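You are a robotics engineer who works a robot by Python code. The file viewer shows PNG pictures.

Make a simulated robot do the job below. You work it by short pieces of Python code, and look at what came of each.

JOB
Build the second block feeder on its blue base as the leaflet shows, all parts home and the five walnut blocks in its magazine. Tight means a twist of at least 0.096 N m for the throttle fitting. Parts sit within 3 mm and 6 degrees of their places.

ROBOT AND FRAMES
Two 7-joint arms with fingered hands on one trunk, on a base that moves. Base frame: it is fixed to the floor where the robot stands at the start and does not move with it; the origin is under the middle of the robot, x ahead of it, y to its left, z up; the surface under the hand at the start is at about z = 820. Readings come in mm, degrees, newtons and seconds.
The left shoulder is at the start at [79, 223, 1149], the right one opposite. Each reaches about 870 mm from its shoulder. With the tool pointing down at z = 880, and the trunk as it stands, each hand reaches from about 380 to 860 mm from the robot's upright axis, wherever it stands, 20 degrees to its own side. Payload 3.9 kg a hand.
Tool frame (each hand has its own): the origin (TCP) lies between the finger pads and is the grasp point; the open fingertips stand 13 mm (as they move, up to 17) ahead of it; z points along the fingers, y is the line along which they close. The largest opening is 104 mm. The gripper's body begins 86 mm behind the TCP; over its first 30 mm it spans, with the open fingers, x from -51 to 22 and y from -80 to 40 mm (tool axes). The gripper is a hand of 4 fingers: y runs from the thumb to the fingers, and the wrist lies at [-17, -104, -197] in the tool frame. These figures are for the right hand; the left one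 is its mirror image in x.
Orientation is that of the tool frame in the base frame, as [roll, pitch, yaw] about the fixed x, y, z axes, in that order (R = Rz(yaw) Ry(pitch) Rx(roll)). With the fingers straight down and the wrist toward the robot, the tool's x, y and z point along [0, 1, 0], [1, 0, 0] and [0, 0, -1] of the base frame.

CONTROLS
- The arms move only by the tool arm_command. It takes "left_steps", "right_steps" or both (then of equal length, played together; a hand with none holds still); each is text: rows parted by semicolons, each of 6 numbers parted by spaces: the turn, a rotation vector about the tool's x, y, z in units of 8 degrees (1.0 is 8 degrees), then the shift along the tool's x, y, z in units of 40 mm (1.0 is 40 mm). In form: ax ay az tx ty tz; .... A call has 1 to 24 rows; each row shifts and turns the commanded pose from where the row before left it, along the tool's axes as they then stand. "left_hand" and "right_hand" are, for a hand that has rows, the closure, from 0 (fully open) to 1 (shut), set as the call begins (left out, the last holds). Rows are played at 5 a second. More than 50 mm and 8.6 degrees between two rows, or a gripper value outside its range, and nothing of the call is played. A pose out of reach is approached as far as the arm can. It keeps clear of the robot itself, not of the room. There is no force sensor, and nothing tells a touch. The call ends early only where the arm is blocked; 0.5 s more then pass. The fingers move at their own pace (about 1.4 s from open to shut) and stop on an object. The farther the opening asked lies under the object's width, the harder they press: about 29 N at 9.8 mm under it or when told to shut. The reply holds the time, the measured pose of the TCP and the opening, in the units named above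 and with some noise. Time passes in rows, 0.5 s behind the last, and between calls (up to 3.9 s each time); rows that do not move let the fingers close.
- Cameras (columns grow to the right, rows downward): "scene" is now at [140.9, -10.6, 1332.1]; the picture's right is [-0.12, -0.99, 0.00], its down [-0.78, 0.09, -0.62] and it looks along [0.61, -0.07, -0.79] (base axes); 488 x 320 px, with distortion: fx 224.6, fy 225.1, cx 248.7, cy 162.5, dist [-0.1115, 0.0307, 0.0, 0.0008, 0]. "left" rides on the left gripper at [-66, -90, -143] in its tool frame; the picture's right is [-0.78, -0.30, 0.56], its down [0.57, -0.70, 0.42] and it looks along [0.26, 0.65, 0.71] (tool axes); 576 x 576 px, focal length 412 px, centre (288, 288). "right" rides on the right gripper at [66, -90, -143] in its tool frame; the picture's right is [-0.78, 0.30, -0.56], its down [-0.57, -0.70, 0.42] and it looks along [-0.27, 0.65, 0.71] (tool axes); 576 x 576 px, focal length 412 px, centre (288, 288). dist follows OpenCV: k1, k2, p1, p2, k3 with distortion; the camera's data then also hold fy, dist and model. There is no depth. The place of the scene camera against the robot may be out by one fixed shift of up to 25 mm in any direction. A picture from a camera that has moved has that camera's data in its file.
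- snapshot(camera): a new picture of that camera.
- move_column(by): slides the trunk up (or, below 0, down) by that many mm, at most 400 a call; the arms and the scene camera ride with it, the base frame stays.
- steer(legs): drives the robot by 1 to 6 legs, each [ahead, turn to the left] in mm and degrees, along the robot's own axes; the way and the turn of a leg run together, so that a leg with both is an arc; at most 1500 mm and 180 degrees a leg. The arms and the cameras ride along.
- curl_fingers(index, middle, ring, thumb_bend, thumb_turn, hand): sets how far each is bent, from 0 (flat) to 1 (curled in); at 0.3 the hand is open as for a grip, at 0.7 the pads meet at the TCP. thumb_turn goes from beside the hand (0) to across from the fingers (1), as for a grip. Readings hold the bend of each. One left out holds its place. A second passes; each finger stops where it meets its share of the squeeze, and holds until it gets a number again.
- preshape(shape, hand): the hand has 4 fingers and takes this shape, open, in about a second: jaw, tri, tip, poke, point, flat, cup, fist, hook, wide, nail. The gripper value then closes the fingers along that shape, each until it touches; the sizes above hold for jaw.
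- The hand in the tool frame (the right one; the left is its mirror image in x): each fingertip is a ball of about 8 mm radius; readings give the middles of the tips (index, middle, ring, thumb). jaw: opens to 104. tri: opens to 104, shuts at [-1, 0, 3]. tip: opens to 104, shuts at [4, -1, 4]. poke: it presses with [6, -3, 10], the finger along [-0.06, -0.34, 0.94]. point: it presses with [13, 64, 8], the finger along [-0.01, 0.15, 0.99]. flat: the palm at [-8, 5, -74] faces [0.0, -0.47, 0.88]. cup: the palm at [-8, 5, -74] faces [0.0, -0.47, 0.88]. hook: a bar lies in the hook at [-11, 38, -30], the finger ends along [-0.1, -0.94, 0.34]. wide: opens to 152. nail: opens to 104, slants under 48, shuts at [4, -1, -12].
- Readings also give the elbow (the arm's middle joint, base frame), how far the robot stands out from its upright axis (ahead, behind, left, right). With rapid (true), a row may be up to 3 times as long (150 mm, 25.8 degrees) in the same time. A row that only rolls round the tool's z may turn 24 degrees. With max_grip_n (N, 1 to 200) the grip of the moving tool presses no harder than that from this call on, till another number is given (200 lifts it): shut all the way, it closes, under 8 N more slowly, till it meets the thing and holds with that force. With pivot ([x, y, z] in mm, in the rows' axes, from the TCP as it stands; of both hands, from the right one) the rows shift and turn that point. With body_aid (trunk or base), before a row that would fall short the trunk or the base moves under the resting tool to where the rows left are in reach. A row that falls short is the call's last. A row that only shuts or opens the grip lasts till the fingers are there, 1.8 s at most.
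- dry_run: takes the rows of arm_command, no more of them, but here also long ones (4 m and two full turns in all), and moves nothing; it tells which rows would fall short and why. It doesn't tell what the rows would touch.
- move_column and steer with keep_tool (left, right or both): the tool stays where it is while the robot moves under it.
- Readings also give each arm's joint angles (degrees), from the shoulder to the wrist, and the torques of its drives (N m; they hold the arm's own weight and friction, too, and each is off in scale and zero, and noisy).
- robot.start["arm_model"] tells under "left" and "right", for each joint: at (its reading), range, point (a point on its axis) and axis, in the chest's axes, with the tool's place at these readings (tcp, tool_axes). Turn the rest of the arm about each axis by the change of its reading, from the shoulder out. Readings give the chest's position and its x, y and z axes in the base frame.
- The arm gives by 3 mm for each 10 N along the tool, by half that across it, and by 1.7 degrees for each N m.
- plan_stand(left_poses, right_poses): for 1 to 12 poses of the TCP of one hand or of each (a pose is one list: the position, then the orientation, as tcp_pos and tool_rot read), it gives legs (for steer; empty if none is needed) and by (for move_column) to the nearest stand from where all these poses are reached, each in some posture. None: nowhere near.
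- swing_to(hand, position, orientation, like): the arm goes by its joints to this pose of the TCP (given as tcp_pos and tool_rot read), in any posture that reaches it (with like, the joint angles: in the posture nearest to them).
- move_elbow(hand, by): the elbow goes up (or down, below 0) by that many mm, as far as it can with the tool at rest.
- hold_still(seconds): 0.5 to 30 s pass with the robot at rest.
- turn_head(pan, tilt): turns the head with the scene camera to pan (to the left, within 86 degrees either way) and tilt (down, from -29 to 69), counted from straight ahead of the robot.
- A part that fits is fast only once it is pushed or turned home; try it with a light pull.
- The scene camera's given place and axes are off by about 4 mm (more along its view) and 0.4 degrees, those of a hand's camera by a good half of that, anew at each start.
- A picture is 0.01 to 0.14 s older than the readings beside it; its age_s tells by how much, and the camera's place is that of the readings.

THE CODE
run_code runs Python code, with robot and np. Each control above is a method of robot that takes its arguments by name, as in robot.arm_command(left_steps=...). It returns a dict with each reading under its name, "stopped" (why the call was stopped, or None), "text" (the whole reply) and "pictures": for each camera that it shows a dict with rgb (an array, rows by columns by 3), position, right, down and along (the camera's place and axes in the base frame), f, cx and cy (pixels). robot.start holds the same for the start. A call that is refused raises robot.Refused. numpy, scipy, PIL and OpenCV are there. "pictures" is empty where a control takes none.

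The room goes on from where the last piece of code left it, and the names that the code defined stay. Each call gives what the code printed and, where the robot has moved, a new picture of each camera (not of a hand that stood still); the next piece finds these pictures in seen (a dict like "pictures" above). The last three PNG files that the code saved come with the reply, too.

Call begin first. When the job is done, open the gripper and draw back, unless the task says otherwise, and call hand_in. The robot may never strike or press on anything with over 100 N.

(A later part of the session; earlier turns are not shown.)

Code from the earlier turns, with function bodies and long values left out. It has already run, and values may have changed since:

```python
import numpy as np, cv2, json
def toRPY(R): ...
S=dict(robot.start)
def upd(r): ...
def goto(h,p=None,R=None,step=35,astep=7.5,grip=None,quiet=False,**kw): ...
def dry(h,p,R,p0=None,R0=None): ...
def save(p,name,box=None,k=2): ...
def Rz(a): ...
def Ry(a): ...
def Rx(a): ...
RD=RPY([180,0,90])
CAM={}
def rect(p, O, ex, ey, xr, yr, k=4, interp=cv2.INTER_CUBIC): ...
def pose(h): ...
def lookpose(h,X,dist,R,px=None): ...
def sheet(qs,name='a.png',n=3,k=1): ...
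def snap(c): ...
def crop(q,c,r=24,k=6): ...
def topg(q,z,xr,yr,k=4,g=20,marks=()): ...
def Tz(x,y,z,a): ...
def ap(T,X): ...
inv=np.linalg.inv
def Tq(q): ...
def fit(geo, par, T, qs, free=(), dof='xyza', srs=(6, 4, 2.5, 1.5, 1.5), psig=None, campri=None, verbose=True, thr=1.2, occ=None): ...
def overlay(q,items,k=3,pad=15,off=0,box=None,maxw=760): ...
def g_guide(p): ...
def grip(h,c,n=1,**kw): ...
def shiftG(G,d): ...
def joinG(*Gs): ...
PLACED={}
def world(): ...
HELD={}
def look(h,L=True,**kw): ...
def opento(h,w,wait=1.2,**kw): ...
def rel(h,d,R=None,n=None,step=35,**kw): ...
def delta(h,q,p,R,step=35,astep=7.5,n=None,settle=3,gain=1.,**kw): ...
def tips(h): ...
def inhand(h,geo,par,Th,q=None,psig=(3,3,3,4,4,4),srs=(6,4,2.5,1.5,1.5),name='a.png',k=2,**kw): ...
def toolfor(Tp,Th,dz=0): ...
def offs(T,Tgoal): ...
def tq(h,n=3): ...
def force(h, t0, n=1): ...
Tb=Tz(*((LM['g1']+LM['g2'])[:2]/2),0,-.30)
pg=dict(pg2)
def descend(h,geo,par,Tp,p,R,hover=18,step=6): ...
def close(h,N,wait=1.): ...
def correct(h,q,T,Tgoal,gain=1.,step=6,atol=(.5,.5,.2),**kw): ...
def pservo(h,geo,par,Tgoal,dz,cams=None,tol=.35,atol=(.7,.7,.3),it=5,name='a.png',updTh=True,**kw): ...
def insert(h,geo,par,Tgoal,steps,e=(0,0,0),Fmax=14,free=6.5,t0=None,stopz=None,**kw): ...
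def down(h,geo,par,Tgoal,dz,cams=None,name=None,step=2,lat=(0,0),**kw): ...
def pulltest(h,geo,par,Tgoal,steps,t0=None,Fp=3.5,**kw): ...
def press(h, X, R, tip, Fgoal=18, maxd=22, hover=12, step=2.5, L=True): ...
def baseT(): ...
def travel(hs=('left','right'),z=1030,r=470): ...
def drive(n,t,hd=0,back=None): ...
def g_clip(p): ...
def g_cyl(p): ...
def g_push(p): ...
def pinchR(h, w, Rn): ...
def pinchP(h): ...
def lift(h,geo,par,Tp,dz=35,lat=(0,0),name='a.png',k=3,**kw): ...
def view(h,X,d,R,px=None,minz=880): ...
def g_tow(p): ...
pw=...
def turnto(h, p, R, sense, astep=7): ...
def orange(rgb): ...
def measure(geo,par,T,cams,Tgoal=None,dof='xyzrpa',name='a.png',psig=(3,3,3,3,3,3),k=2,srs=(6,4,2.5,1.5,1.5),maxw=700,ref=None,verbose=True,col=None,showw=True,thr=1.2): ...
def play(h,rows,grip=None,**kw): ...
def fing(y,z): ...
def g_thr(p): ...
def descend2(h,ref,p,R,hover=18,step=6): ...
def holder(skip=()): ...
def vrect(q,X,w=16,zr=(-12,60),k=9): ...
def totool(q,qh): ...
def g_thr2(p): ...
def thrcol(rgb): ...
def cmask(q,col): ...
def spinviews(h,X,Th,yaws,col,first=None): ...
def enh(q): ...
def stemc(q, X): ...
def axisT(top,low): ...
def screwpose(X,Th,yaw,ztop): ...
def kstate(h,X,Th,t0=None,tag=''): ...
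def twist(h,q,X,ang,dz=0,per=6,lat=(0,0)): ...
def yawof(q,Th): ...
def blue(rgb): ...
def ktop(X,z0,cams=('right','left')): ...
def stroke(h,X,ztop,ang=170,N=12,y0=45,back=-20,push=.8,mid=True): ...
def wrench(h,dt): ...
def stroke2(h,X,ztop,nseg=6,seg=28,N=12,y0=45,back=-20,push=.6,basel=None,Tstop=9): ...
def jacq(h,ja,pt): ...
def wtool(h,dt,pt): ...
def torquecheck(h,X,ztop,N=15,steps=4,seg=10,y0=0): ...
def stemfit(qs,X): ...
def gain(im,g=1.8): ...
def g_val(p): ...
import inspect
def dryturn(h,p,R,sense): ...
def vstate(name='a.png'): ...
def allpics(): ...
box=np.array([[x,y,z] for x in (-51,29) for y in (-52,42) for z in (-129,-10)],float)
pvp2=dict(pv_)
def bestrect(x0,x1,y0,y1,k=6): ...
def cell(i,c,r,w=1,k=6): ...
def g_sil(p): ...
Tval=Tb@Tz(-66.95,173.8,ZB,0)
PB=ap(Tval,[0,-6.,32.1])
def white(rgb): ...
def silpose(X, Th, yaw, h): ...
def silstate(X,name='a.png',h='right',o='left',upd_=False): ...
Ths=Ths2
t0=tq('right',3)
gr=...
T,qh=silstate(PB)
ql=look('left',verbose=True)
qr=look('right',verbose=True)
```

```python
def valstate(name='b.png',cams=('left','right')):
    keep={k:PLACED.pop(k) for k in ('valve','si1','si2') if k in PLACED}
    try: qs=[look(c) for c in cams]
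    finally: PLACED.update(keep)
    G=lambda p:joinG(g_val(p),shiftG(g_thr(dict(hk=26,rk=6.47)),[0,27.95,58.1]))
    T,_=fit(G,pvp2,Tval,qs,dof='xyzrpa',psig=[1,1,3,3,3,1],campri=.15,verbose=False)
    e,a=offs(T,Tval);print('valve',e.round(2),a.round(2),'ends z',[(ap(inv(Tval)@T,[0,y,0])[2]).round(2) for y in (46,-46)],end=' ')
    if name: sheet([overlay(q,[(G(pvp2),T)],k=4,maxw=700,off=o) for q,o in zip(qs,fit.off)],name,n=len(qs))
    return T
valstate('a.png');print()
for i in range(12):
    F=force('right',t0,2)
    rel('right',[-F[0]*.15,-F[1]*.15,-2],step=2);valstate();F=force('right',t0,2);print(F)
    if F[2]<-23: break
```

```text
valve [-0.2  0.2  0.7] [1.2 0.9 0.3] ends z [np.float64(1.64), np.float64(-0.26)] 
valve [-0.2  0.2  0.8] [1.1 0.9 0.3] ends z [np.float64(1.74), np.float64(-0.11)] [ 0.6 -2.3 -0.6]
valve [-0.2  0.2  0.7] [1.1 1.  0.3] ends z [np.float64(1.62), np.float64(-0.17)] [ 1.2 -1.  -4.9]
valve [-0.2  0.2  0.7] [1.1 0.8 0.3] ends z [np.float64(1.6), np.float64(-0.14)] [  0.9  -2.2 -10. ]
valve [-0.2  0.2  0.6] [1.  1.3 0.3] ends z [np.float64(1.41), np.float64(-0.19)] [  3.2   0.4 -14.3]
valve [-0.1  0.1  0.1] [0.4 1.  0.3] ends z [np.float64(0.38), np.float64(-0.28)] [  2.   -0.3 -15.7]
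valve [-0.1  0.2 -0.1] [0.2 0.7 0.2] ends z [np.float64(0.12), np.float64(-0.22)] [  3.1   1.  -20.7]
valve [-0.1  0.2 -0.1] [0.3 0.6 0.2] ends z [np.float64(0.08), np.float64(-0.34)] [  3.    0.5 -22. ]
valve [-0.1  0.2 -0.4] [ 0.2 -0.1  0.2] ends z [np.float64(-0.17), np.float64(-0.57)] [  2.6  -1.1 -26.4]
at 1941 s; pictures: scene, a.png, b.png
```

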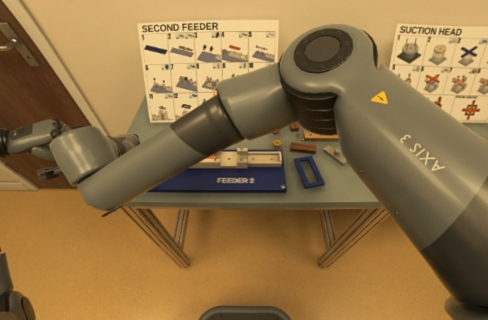

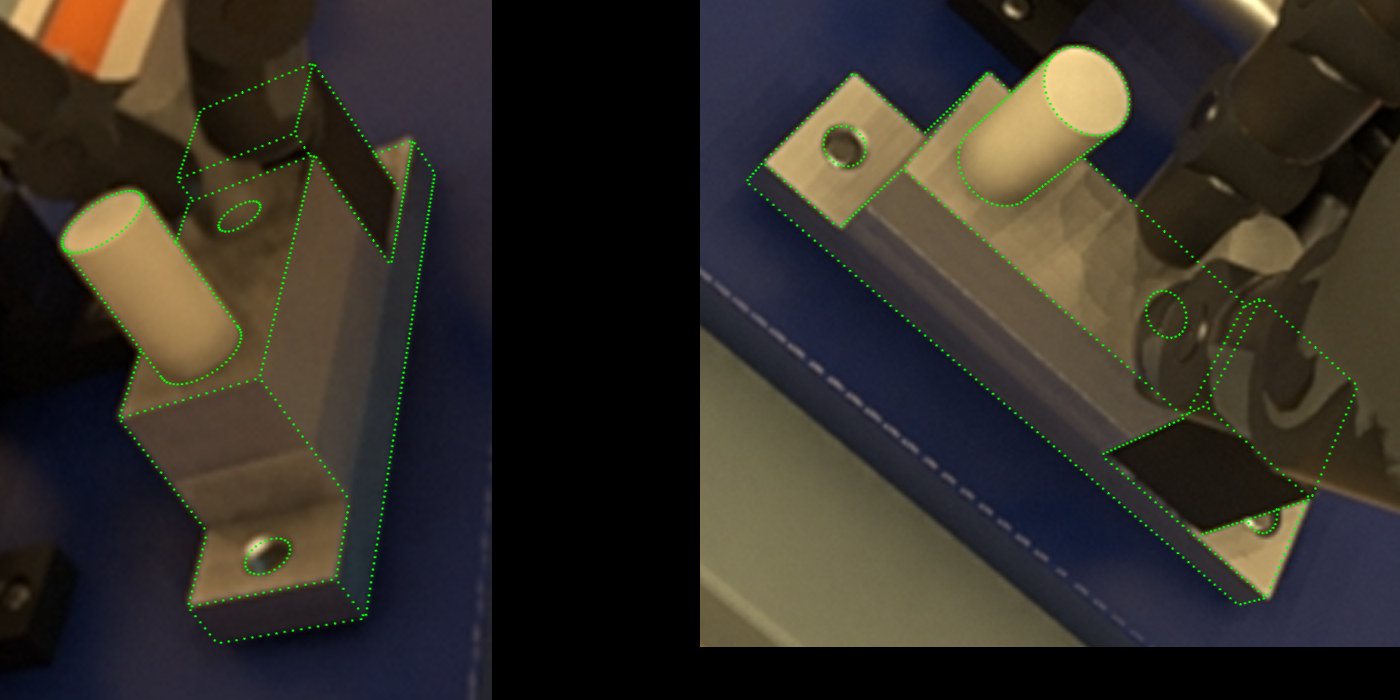

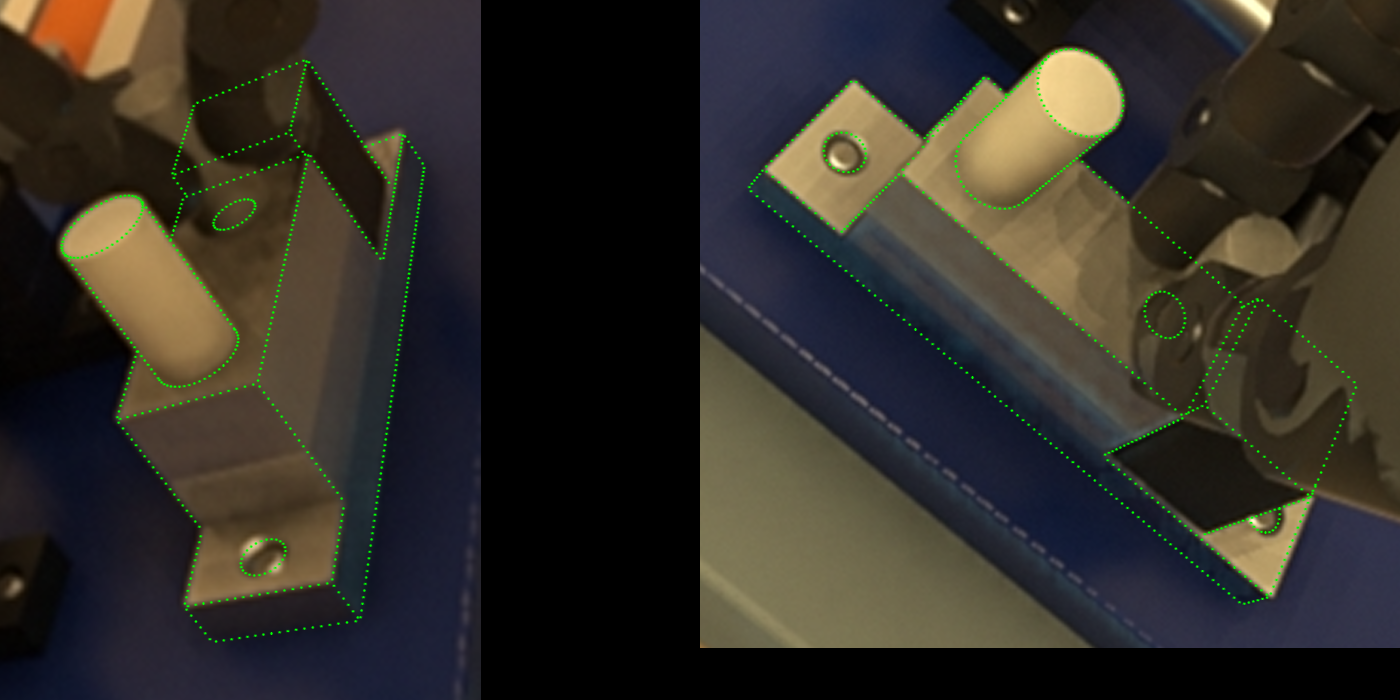

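```python
for dz in (4,3,3,2,1.5,1.5,1.5,1.,1.,1.):
    F=force('right',t0,2)
    rel('right',[-F[0]*.15,-F[1]*.15,dz],step=2);valstate();T,qh=silstate(PB,name=None);F=force('right',t0,3);print(F)
    if F[2]>3.: break
rel('right',[0,0,-1.5],step=2)
opento('right',30,1.2);HELD.pop('right',None)
rel('right',[0,0,25],step=8);rel('right',[0,0,80],step=25)
PLACED['si2']=shiftG(g_thr(dict(hk=26,rk=6.47)),ap(inv(Tb),PB+[0,0,26]))
valstate()
ql=look('left');save(overlay(ql,[(joinG(PLACED['si1'],PLACED['si2'],PLACED['valve']),Tb)],k=6,maxw=900),'a.png',k=1)
```

```text
valve [-0.1  0.1 -0.3] [ 0.1 -0.1  0.1] ends z [np.float64(-0.22), np.float64(-0.44)] kin [-0.49, 0.09] sh 0.2 tilt [-0.5, 0.0] | seen [-0.54, -0.47] sh 1.4 tilt [-0.4, 0.3] [  2.1  -1.5 -20.1]
valve [-0.   0.1 -0.2] [ 0.1 -0.2  0.2] ends z [np.float64(-0.17), np.float64(-0.32)] kin [-0.55, 0.11] sh 0.2 tilt [-0.4, 0.1] | seen [-0.65, -0.24] sh 1.5 tilt [-0.4, 0.2] [  1.   -0.5 -13.2]
valve [-0.1  0.1 -0.4] [ 0.2 -0.   0.2] ends z [np.float64(-0.22), np.float64(-0.54)] kin [-1.01, -0.05] sh 0.7 tilt [-0.2, 0.2] | seen [-1.03, -0.23] sh 1.5 tilt [-0.2, 0.2] [ 0.7 -2.5 -8.1]
valve [-0.1  0.2 -0.3] [ 0.2 -0.1  0.2] ends z [np.float64(-0.17), np.float64(-0.51)] kin [-1.05, -0.02] sh 0.8 tilt [-0.1, 0.3] | seen [-1.07, -0.21] sh 1.6 tilt [-0.2, 0.3] [-0.7 -1.1 -3.7]
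valve [-0.1  0.2 -0.3] [ 0.2 -0.1  0.2] ends z [np.float64(-0.2), np.float64(-0.45)] kin [-1.11, -0.03] sh 0.8 tilt [-0.1, 0.3] | seen [-1.35, -0.12] sh 1.7 tilt [-0.0, 0.2] [-1.9 -0.3 -1.5]
valve [-0.1  0.1 -0.3] [ 0.2 -0.1  0.2] ends z [np.float64(-0.17), np.float64(-0.44)] kin [-1.28, -0.04] sh 1.0 tilt [0.1, 0.4] | seen [-1.37, -0.17] sh 1.9 tilt [0.0, 0.4] [-3.1  0.1  2.7]
valve [-0.1  0.1 -0.3] [ 0.1 -0.1  0.2] ends z [np.float64(-0.23), np.float64(-0.43)] kin [-1.28, -0.04] sh 1.1 tilt [0.1, 0.4] | seen [-1.28, -0.19] sh 2.0 tilt [0.0, 0.5] [-1.1  1.5  6.7]
valve [-0.1  0.1  0.1] [-0.1 -0.5  0.2] ends z [np.float64(0.04), np.float64(0.13)]
at 1961 s; pictures: scene, right, b.png, a.png
```

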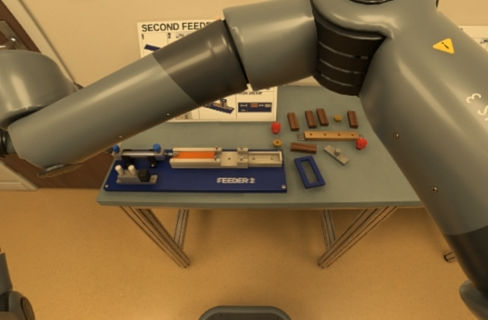

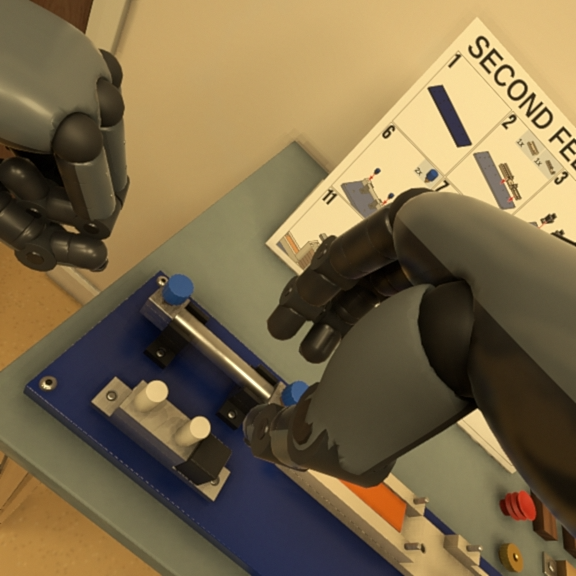

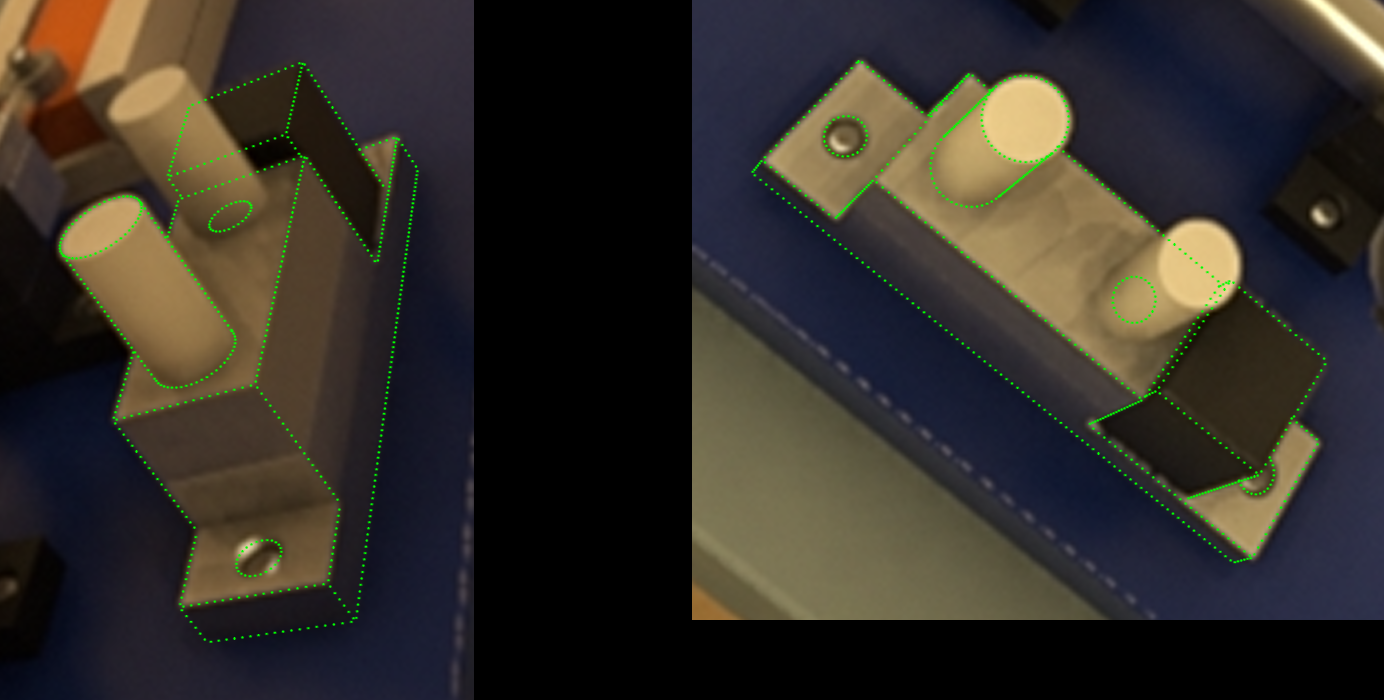

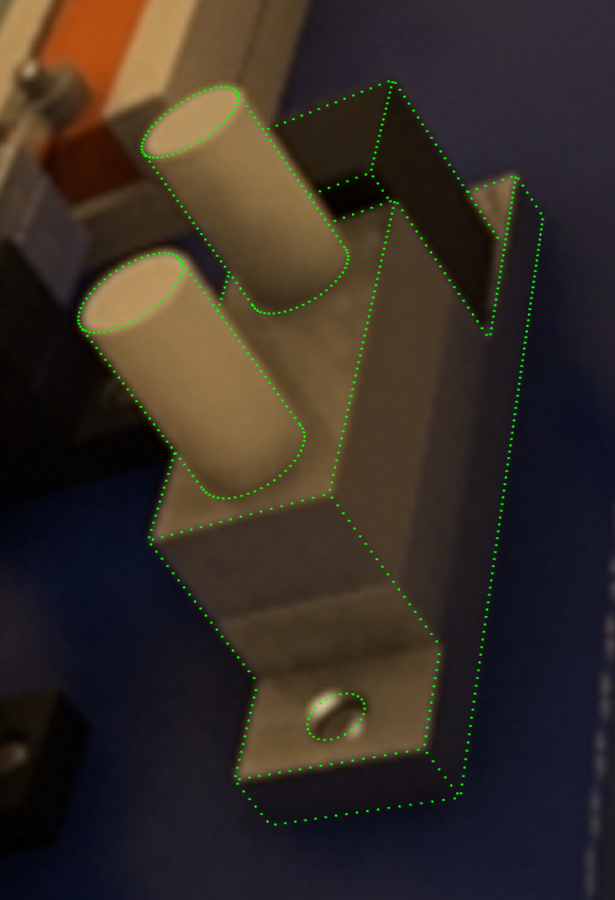

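```python
goto('left',[330,990,1010],Rz(-50)@RD,quiet=True)
travel(z=1060)
upd(robot.preshape(shape='fist',hand='right'))
drive(-100,-400)
print(pose('left')[0],pose('right')[0],S['head pan, tilt'])
save(crop(snap('scene')['rgb'] if False else seen['scene']['rgb'],(0,0,488,320)) if False else snap('scene')['rgb'],'a.png',k=3)
```

```text
!! left hand out of reach, approached as far as the arm can: row 5 (row 5: the arm would meet the other arm; short by 30.0 mm and 7.0 degrees)
base [-112.4 -408.1   -0.2] [518.0, 235.0, 566.0, 561.0]
[ 346.1  -92.1 1039.6] [ 361.9 -634.  1071.8] [0.0, 52.0]
at 1983 s; pictures: scene, right, left, a.png
```

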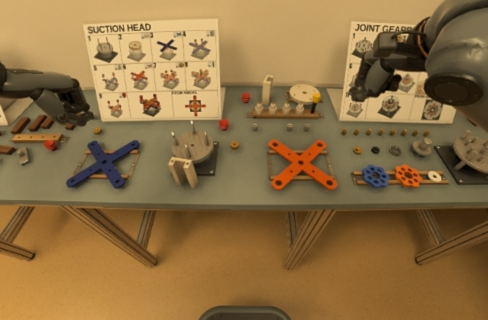

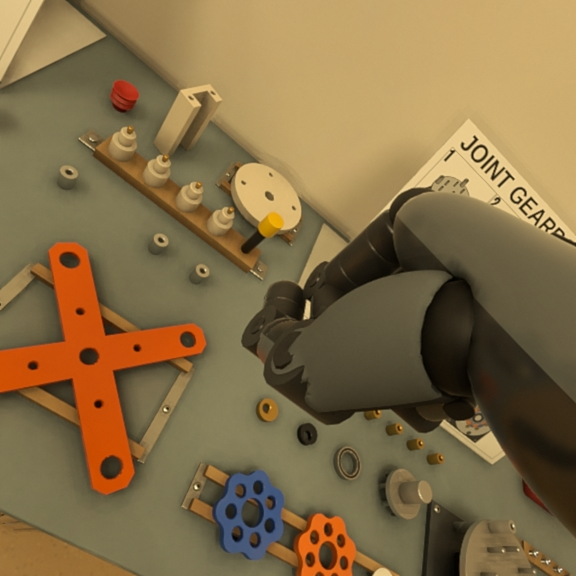

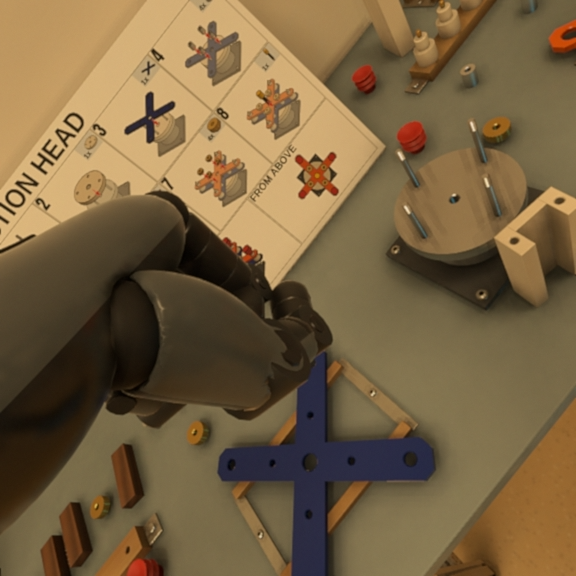

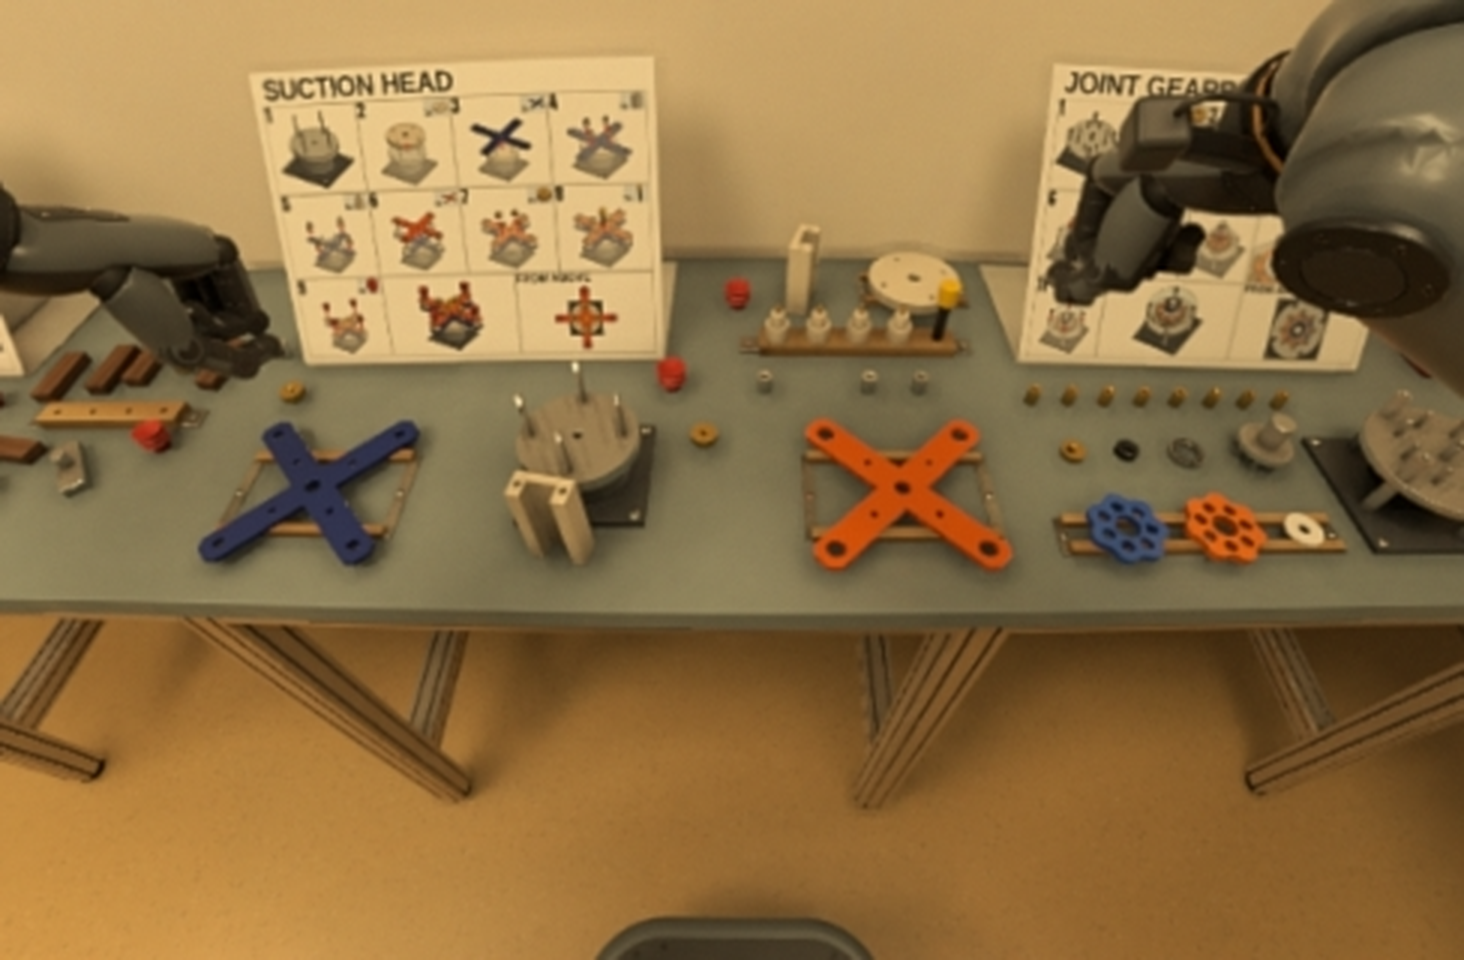

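```python
travel(z=1060)
upd(robot.steer(legs=[[115,0]]));print(baseT())
X=np.array([720,-504,870.]);TV=[]
for yaw,pit,d in [(0,0,300),(35,0,320),(-35,0,300)]:
    q=view('right',X,d,Rz(yaw)@Ry(pit)@RD,(150,290),minz=950)
    if q: TV.append(q)
q=TV[0];pts=[]
sheet([topg(q,(680,780),(-560,-460),908.6,k=5) if False else rect(q,[730,-505,908.6],[0,-1,0],[1,0,0],(-60,60),(-60,60),4) for q in TV],'a.png',n=3)
```

```text
[   4.5 -406.3   -0.2]
at 1993 s; pictures: scene, right, left, a.png
```

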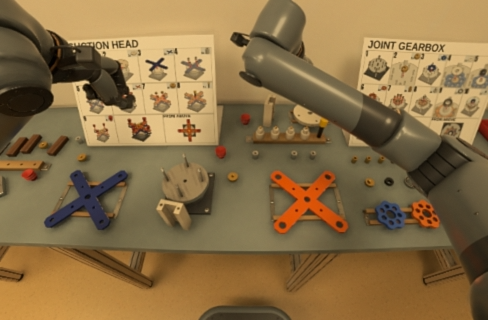

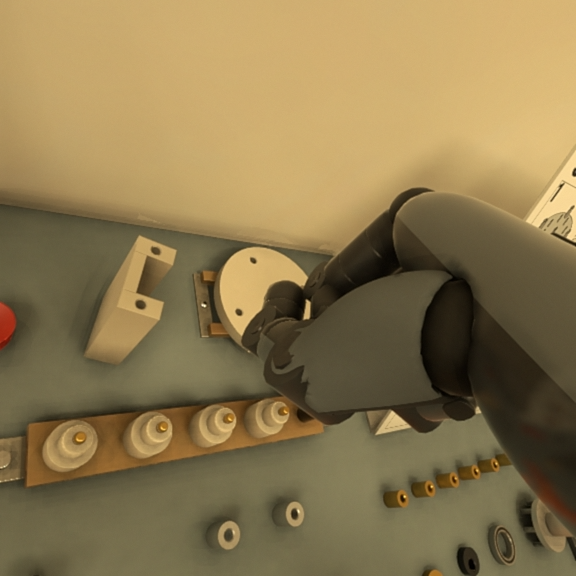

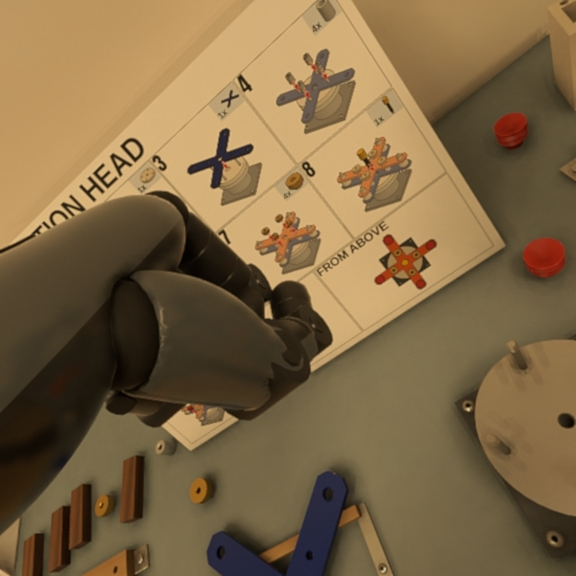

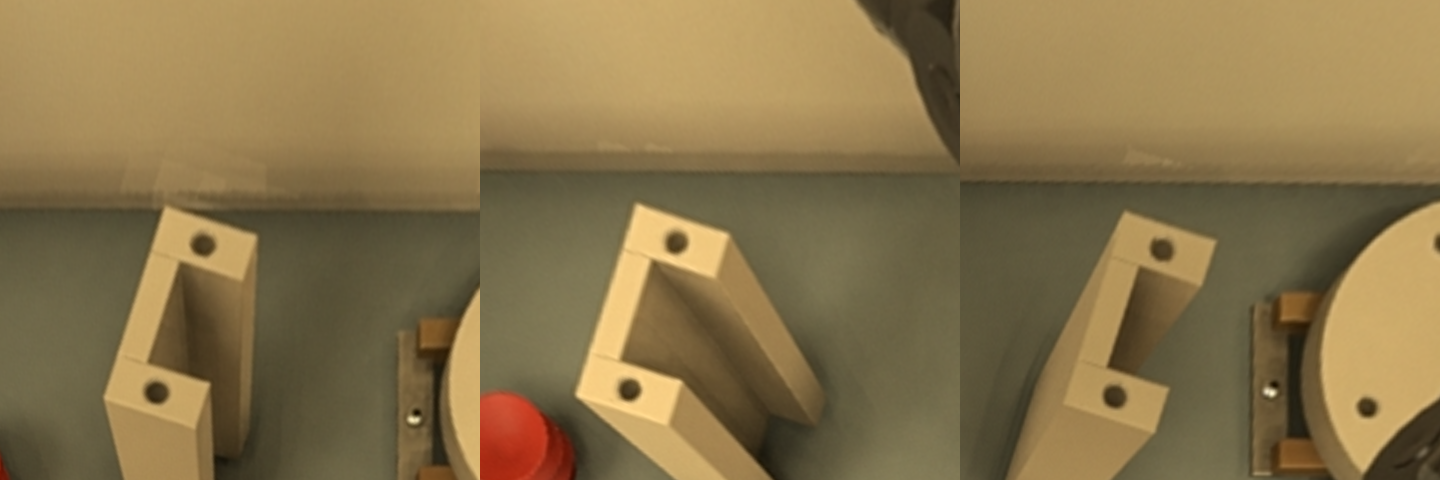

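```python
Tw2,pw2=fit(g_tow,pw,Tz(710.4,-489.9,819.3,-17.7),TV,free=('w','c','yi','yb','yf','h','px','r'),dof='xyza',campri=.7,psig=[5,5,1,1,1,5])
sheet([overlay(q,[(g_tow(pw2),Tw2)],k=3,maxw=600,off=o) for q,o in zip(TV,fit.off)],'a.png',n=3)
yw=toRPY(Tw2[:3,:3])[2];R=Rz(yw)@RD;TRT=np.array([-.3,0,3.6])
p=ap(Tw2,[0,.2,75])-R@TRT;print(p,dry('right',p,R)[:200])
goto('right',p+[-20,0,110],R,quiet=True)
upd(robot.preshape(shape='tri',hand='right'));opento('right',68,1.5);tips('right')
goto('right',p+[0,0,40],R,step=15)
q=look('right',ref=(g_tow(pw2),Tw2),sig=.8);print(q['d'])
save(overlay(q,[(g_tow(pw2),Tw2)],k=2,box=(0,100,576,576)),'b.png',k=1)
```

```text
fit n [278, 287, 236] inl 0.95 med 0.15 pos [710.14, -489.57, 820.21] rpy [0.0, 0.0, -17.8] sd [0.55, 0.42, 0.86, 0.07] {'w': 50.16, 'c': 26.59, 'yi': 4.45, 'yb': 12.18, 'yf': -11.97, 'h': 88.71, 'px': 19.51, 'r': 2.75} off 1.1
[ 710.3 -489.1  898.8] every row is in reach
right fingertips at the last pose, as now bent (base frame): [[491.0, -701.0, 955.0], [477.0, -715.0, 956.0], [463.0, -728.0, 961.0], [515.0, -704.0, 918.0]]
right w 67.7 [[11.7, 42.0, 4.2], [-10.8, 41.5, 3.7], [-29.7, -6.6, -53.7], [0.2, -43.2, 2.5]] [0.44, 0.44, 0.95, 0.44, 0.99]
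right at [ 711.6 -488.2  940.3] err [1.4 0.9 1.5] ang 0.2 w 67.7
[-0.3  0.9 -0.6]
at 1999 s; pictures: scene, right, a.png, b.png
```

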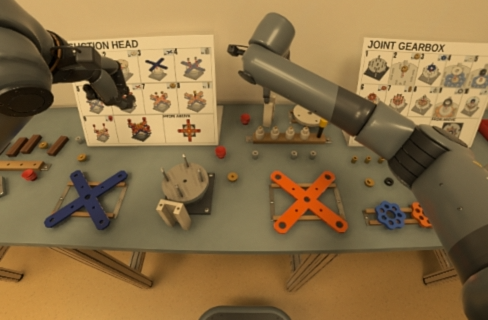

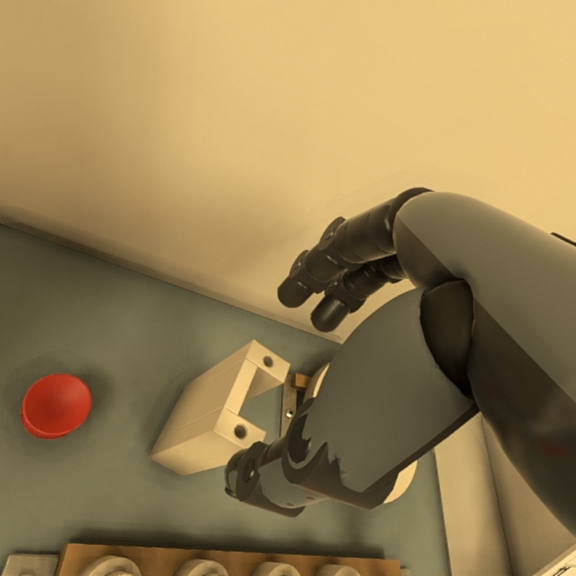

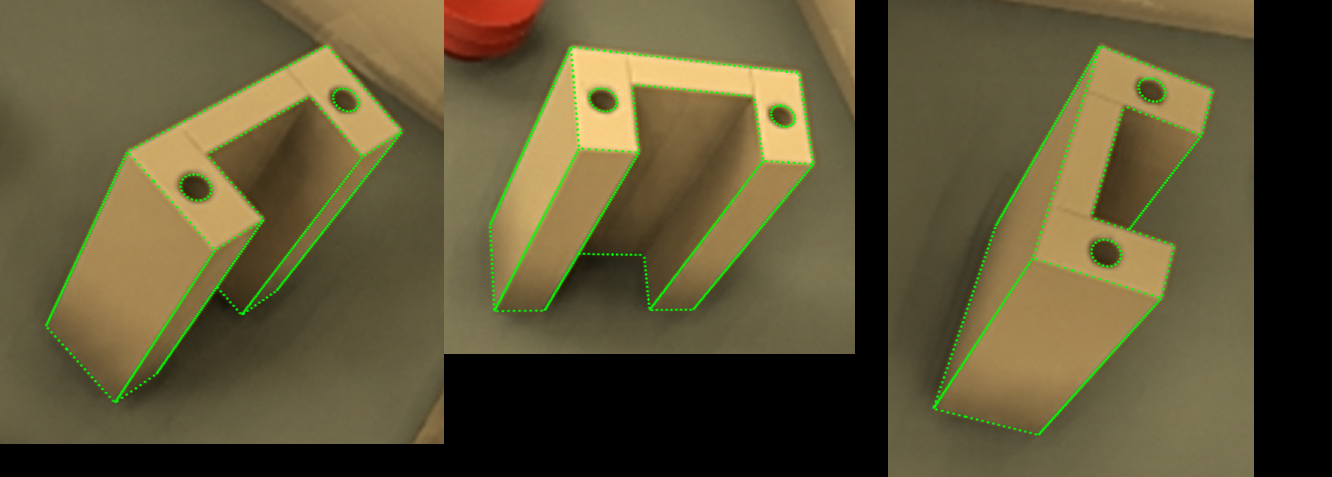

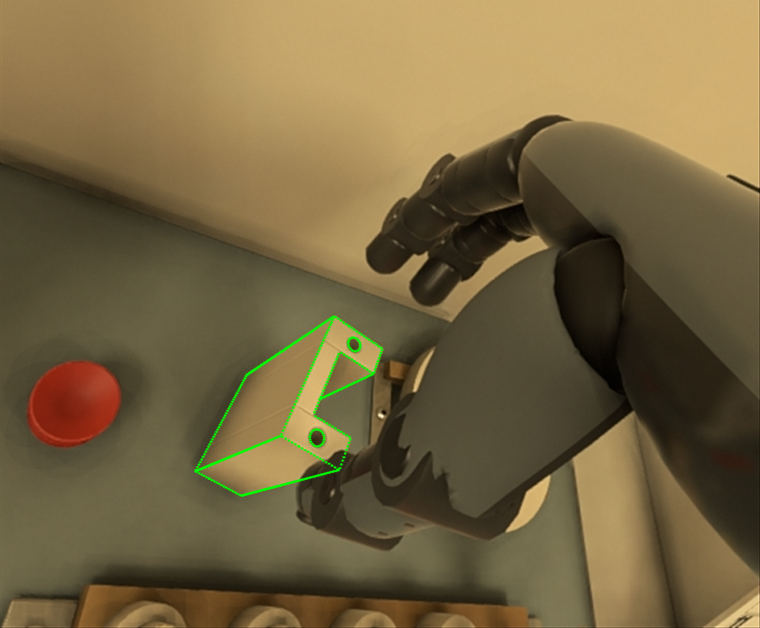

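```python
pw=dict(w=50.2,c=26.6,yi=4.45,yb=12.2,yf=-11.95,h=88.9,px=19.4,r=2.75)
q=descend('right',g_tow,pw,Tw2,p,R,hover=26)
e=q['tcp']-p
if abs(e[:2]).max()>.7: delta('right',q,p,R,gain=.8)
close('right',29)
Th=lift('right',g_tow,pw,Tw2,dz=40,k=3)
print(toRPY((RD@Th[:3,:3])))
```

```text
servo end 3 [710.0, -489.5, 924.8] [-0.34, -0.41, -0.04] [0.31, -0.06, 0.16]
 at [0.4 0.3 0.5] F [-0.5  0.1  0.1]
right w 38.8 [[9.3, 29.6, 3.8], [-11.0, 28.7, 3.6], [-29.9, -5.0, -64.4], [0.0, -30.8, 3.0]] [0.54, 0.54, 1.0, 0.6, 1.0]
 moved by grip [ 0.1 -0.8  0.1] [-0.2 -0.2 -0. ]
fit n [143] inl 0.83 med 0.17 pos [709.94, -490.79, 857.48] rpy [-0.49, 0.45, -17.48] sd [0.13, 0.21, 0.63, 0.14, 0.12, 0.14] {} 
 in hand [-1.86, -0.2, 79.83] change [0.02, -0.85, -1.18] [-0.24, 0.66, 0.38]
right w 38.8 [[9.3, 29.6, 3.8], [-11.0, 28.7, 3.6], [-29.9, -5.0, -64.4], [0.0, -30.8, 3.0]] [0.54, 0.54, 1.0, 0.6, 1.0]
[-0.2  0.5  0.2]
at 2008 s; pictures: scene, right, a.png
```

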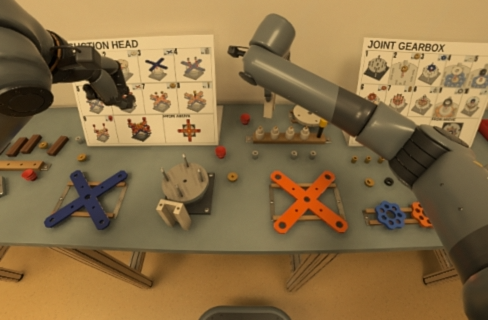

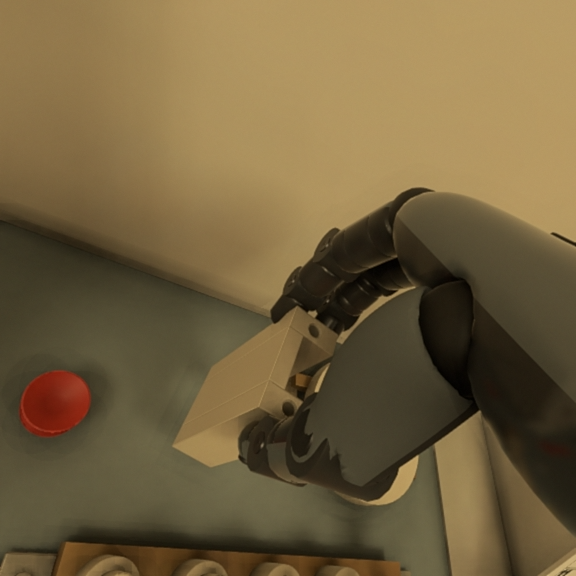

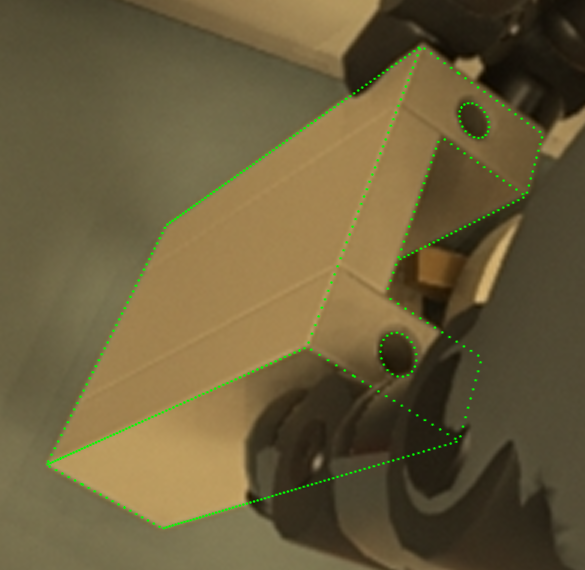

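```python
rel('right',[-10,0,140],step=20)
travel(z=1080)
upd(robot.steer(legs=[[-125,0]]))
drive(-130,600)
Th=inhand('right',g_tow,pw,HELD['right'][1],name='a.png')
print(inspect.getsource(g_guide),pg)
```

```text
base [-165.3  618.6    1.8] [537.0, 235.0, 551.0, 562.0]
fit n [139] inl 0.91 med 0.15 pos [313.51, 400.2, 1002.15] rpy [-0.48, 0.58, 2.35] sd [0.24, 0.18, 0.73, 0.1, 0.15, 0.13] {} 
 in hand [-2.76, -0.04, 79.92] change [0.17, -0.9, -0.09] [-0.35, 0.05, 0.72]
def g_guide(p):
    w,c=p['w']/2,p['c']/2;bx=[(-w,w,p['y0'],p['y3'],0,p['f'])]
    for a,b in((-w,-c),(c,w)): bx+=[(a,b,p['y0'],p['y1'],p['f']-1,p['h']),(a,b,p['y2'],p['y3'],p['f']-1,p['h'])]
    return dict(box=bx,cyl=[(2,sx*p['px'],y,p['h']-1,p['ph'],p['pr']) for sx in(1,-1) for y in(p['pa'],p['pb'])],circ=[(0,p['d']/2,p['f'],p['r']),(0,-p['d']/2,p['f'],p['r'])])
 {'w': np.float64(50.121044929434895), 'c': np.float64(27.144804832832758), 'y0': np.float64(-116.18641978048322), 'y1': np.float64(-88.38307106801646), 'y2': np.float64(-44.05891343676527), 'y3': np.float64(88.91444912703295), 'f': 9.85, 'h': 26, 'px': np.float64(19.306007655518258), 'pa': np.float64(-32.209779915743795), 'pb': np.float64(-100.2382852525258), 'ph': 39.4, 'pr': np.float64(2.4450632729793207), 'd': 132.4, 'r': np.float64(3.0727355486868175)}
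at 2027 s; pictures: scene, right, left, a.png
```

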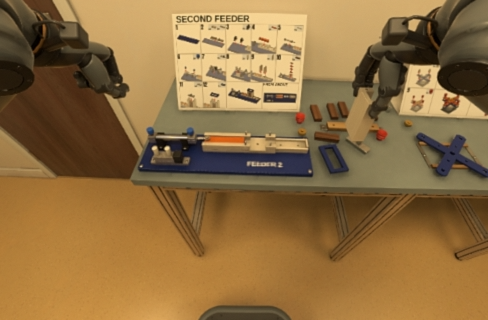

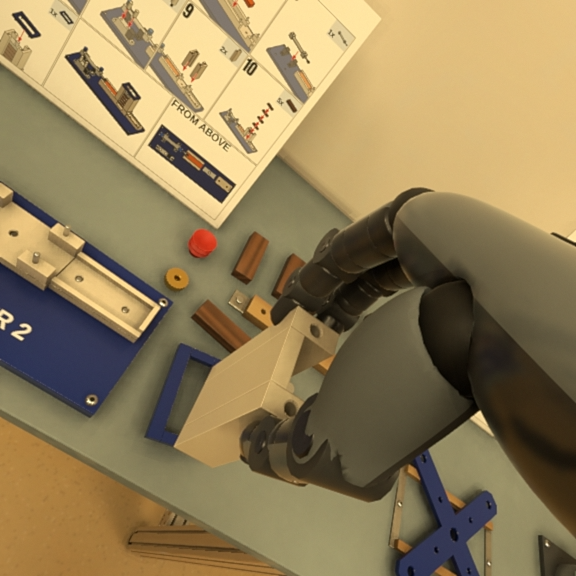

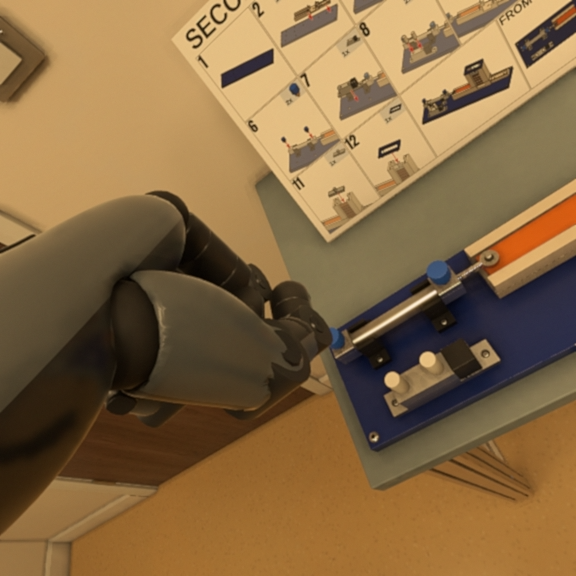

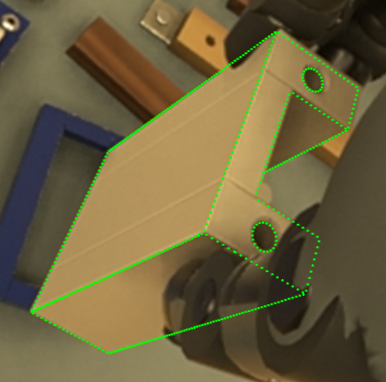

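```python
print([np.round(c[1:],2).tolist() for c in PLACED['guide']['cyl']], np.round(PLACED['pusher']['box'],1).tolist())
boxL=box*[-1,1,1]
def obsL(X,yaw,pit,d=290,px=(430,280),go=False):
    R=Rz(yaw)@Ry(pit)@RD;p=lookpose('left',X,d,R,px);B=p+boxL@R.T;C=p+R@CAM['left'][0];v=X-C
    print(yaw,pit,p.round(),'az %.0f el %.0f'%(np.degrees(np.arctan2(v[1],v[0])),np.degrees(np.arcsin(-v[2]/d))),B.min(0).round(),B.max(0).round(),dry('left',p,R)[:22])
    if go: goto('left',p,R,step=25)
def obsR(X,yaw,pit,d=290,px=(150,290),go=False):
    R=Rz(yaw)@Ry(pit)@RD;p=lookpose('right',X,d,R,px);B=p+box@R.T;C=p+R@CAM['right'][0];v=X-C
    print(yaw,pit,p.round(),'az %.0f el %.0f'%(np.degrees(np.arctan2(v[1],v[0])),np.degrees(np.arcsin(-v[2]/d))),B.min(0).round(),B.max(0).round(),dry('right',p,R)[:22])
    if go: goto('right',p,R,step=25)
X=np.array([420,628,895.])
for yaw in (15,0,-20):
    for pit in (-25,-35): obsL(X,yaw,pit)
```

```text
[[19.16, -32.31, 860.5, 874.9, 2.45], [19.16, -100.34, 860.5, 874.9, 2.45], [-19.46, -32.31, 860.5, 874.9, 2.45], [-19.46, -100.34, 860.5, 874.9, 2.45]] [[-13.1, 12.0, -27.4, 85.3, 846.2, 859.2]]
15 -25 [306. 674. 962.] az 14 el 33 [194. 620. 949.] [ 346.  732. 1096.] left hand would fall s
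15 -35 [296. 671. 944.] az 14 el 23 [170. 613. 922.] [ 331.  728. 1073.] left hand would fall s
0 -25 [322. 702. 962.] az -1 el 33 [220. 673. 949.] [ 355.  753. 1096.] left hand would fall s
0 -35 [312. 702. 944.] az -1 el 23 [195. 673. 922.] [ 340.  753. 1073.] left hand would fall s
-20 -25 [353. 731. 962.] az -21 el 33 [247. 692. 949.] [ 402.  814. 1096.] every row is in reach

-20 -35 [343. 735. 944.] az -21 el 23 [224. 698. 922.] [ 388.  822. 1073.] every row is in reach
at 2027 s; pictures: scene
```

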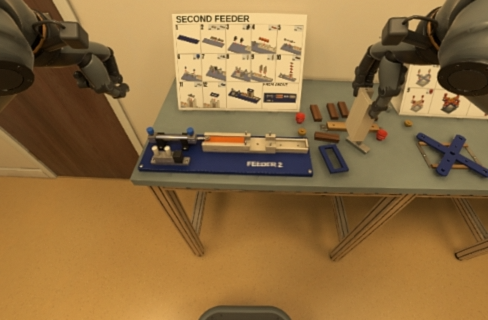

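```python
TgA=Tb@Tz(-.15,-32.3,861.5,0);TgB=Tb@Tz(-.15,-100.35,861.5,180)
X=np.array([420,628,890.]);obsL(X,-30,-38,300,go=True)
p,R=toolfor(TgA,HELD['right'][1],45)
goto('right',p+[0,0,60],R,quiet=True);goto('right',p,R,step=15)
T,qs=measure(g_tow,pw,Tq(snap('right'))@HELD['right'][1],['right','left'],TgA,name='a.png',k=3)
```

```text
-30 -38 [353. 752. 936.] az -31 el 20 [234. 714. 912.] [ 402.  857. 1064.] every row is in reach

left at [350.6 752.1 935.3] err [-2.3 -0.2 -1. ] ang 0.4 w 0.0
right at [420.7 630.2 986.8] err [1.6 0.8 0.4] ang 0.5 w 37.4
fit n [138, 143] inl 0.84 med 0.22 pos [419.65, 630.6, 907.17] rpy [0.66, -0.01, -2.58] sd [0.21, 0.18, 0.21, 0.09, 0.09, 0.1] {} off 0.1
 off goal [-0.13, 3.08, 45.67] [0.66, -0.02, -2.28] cam shifts [[-1.6, 0.6, -0.2], [0.1, 0.6, -0.7]]
at 2033 s; pictures: scene, right, left, a.png
```

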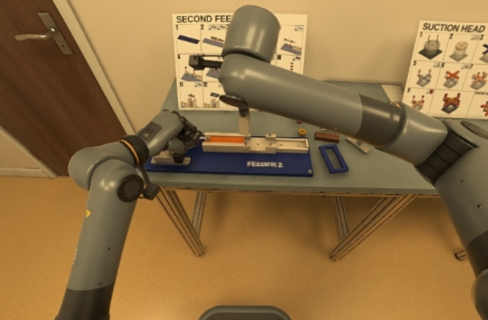

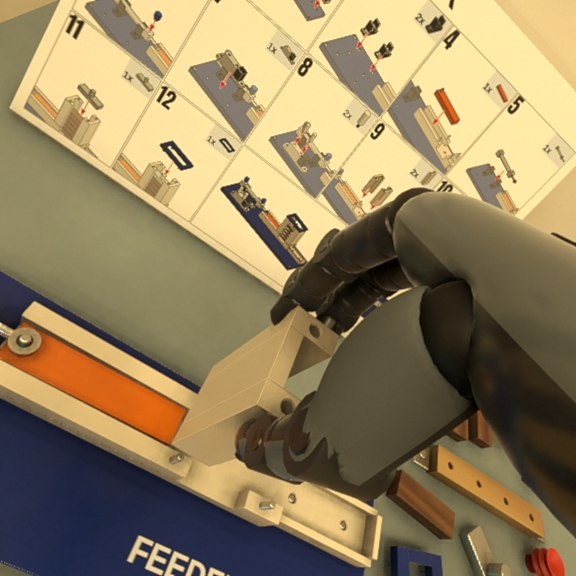

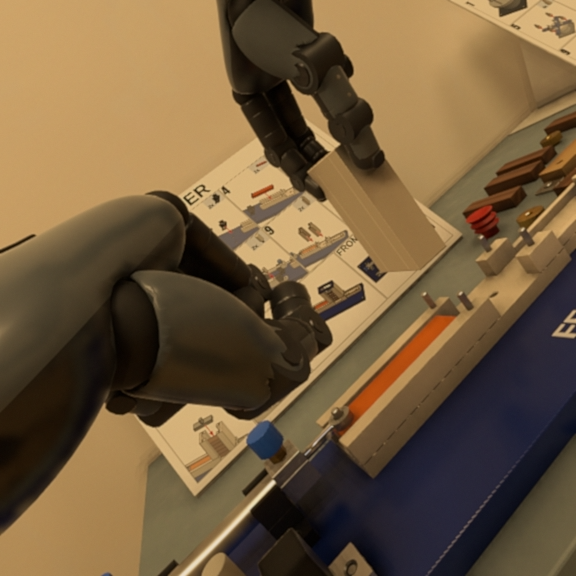

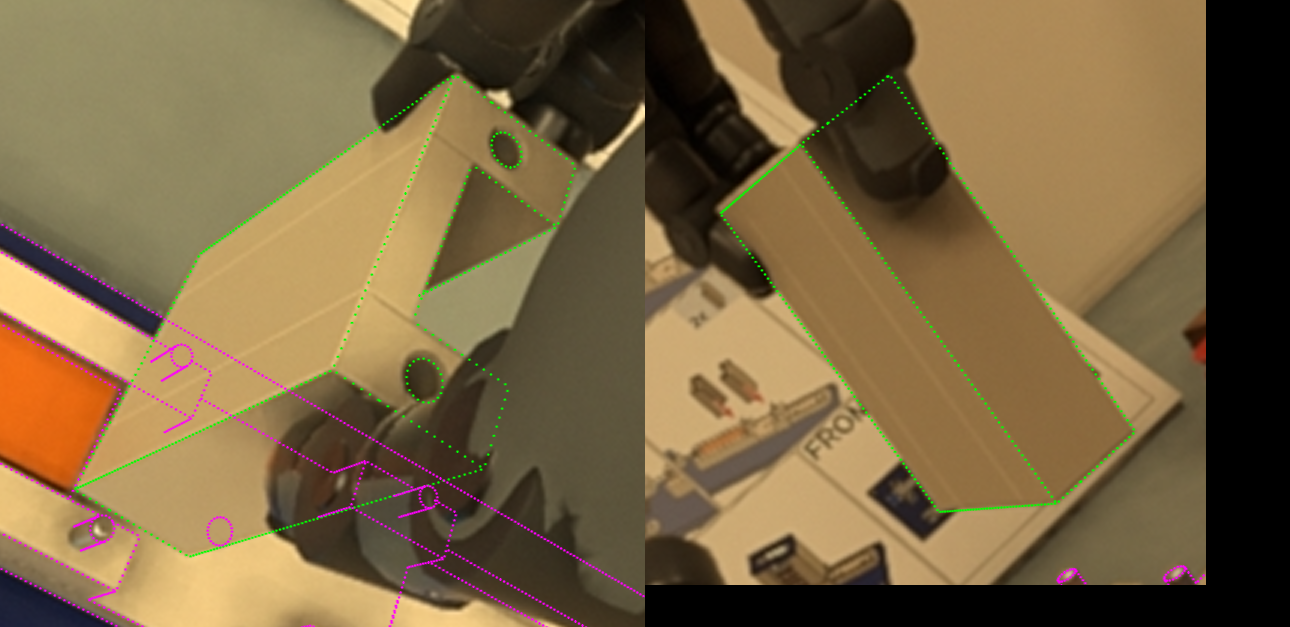

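```python
T,qs=pservo('right',g_tow,pw,TgA,18,it=6,name='a.png',k=3,atol=(.5,.5,.4),tol=.3);tips('right')
```

```text
part 0 [-0.12, 3.08, 27.67] [0.66, -0.02, -2.27]
 part 1 [-0.6, -2.27, 1.84] [-0.74, -0.44, 1.69]
 part 2 [0.58, -0.28, 0.47] [-0.17, -0.52, 0.38]
 part 3 [0.18, -0.35, 1.07] [-0.17, -0.07, -0.14]
 part 4 [0.52, -0.37, 0.22] [-0.21, 0.03, 0.02]
 part 5 [0.88, 0.2, -0.33] [-0.27, 0.06, -1.14]
 part 6 [-0.23, 0.95, -0.32] [0.48, 0.23, 1.03]
right w 37.0 [[8.9, 27.6, 4.9], [-11.2, 28.0, 4.4], [-30.5, -4.5, -63.7], [0.0, -31.5, 3.0]] [0.54, 0.54, 1.0, 0.6, 1.0]
at 2039 s; pictures: scene, right, a.png
```

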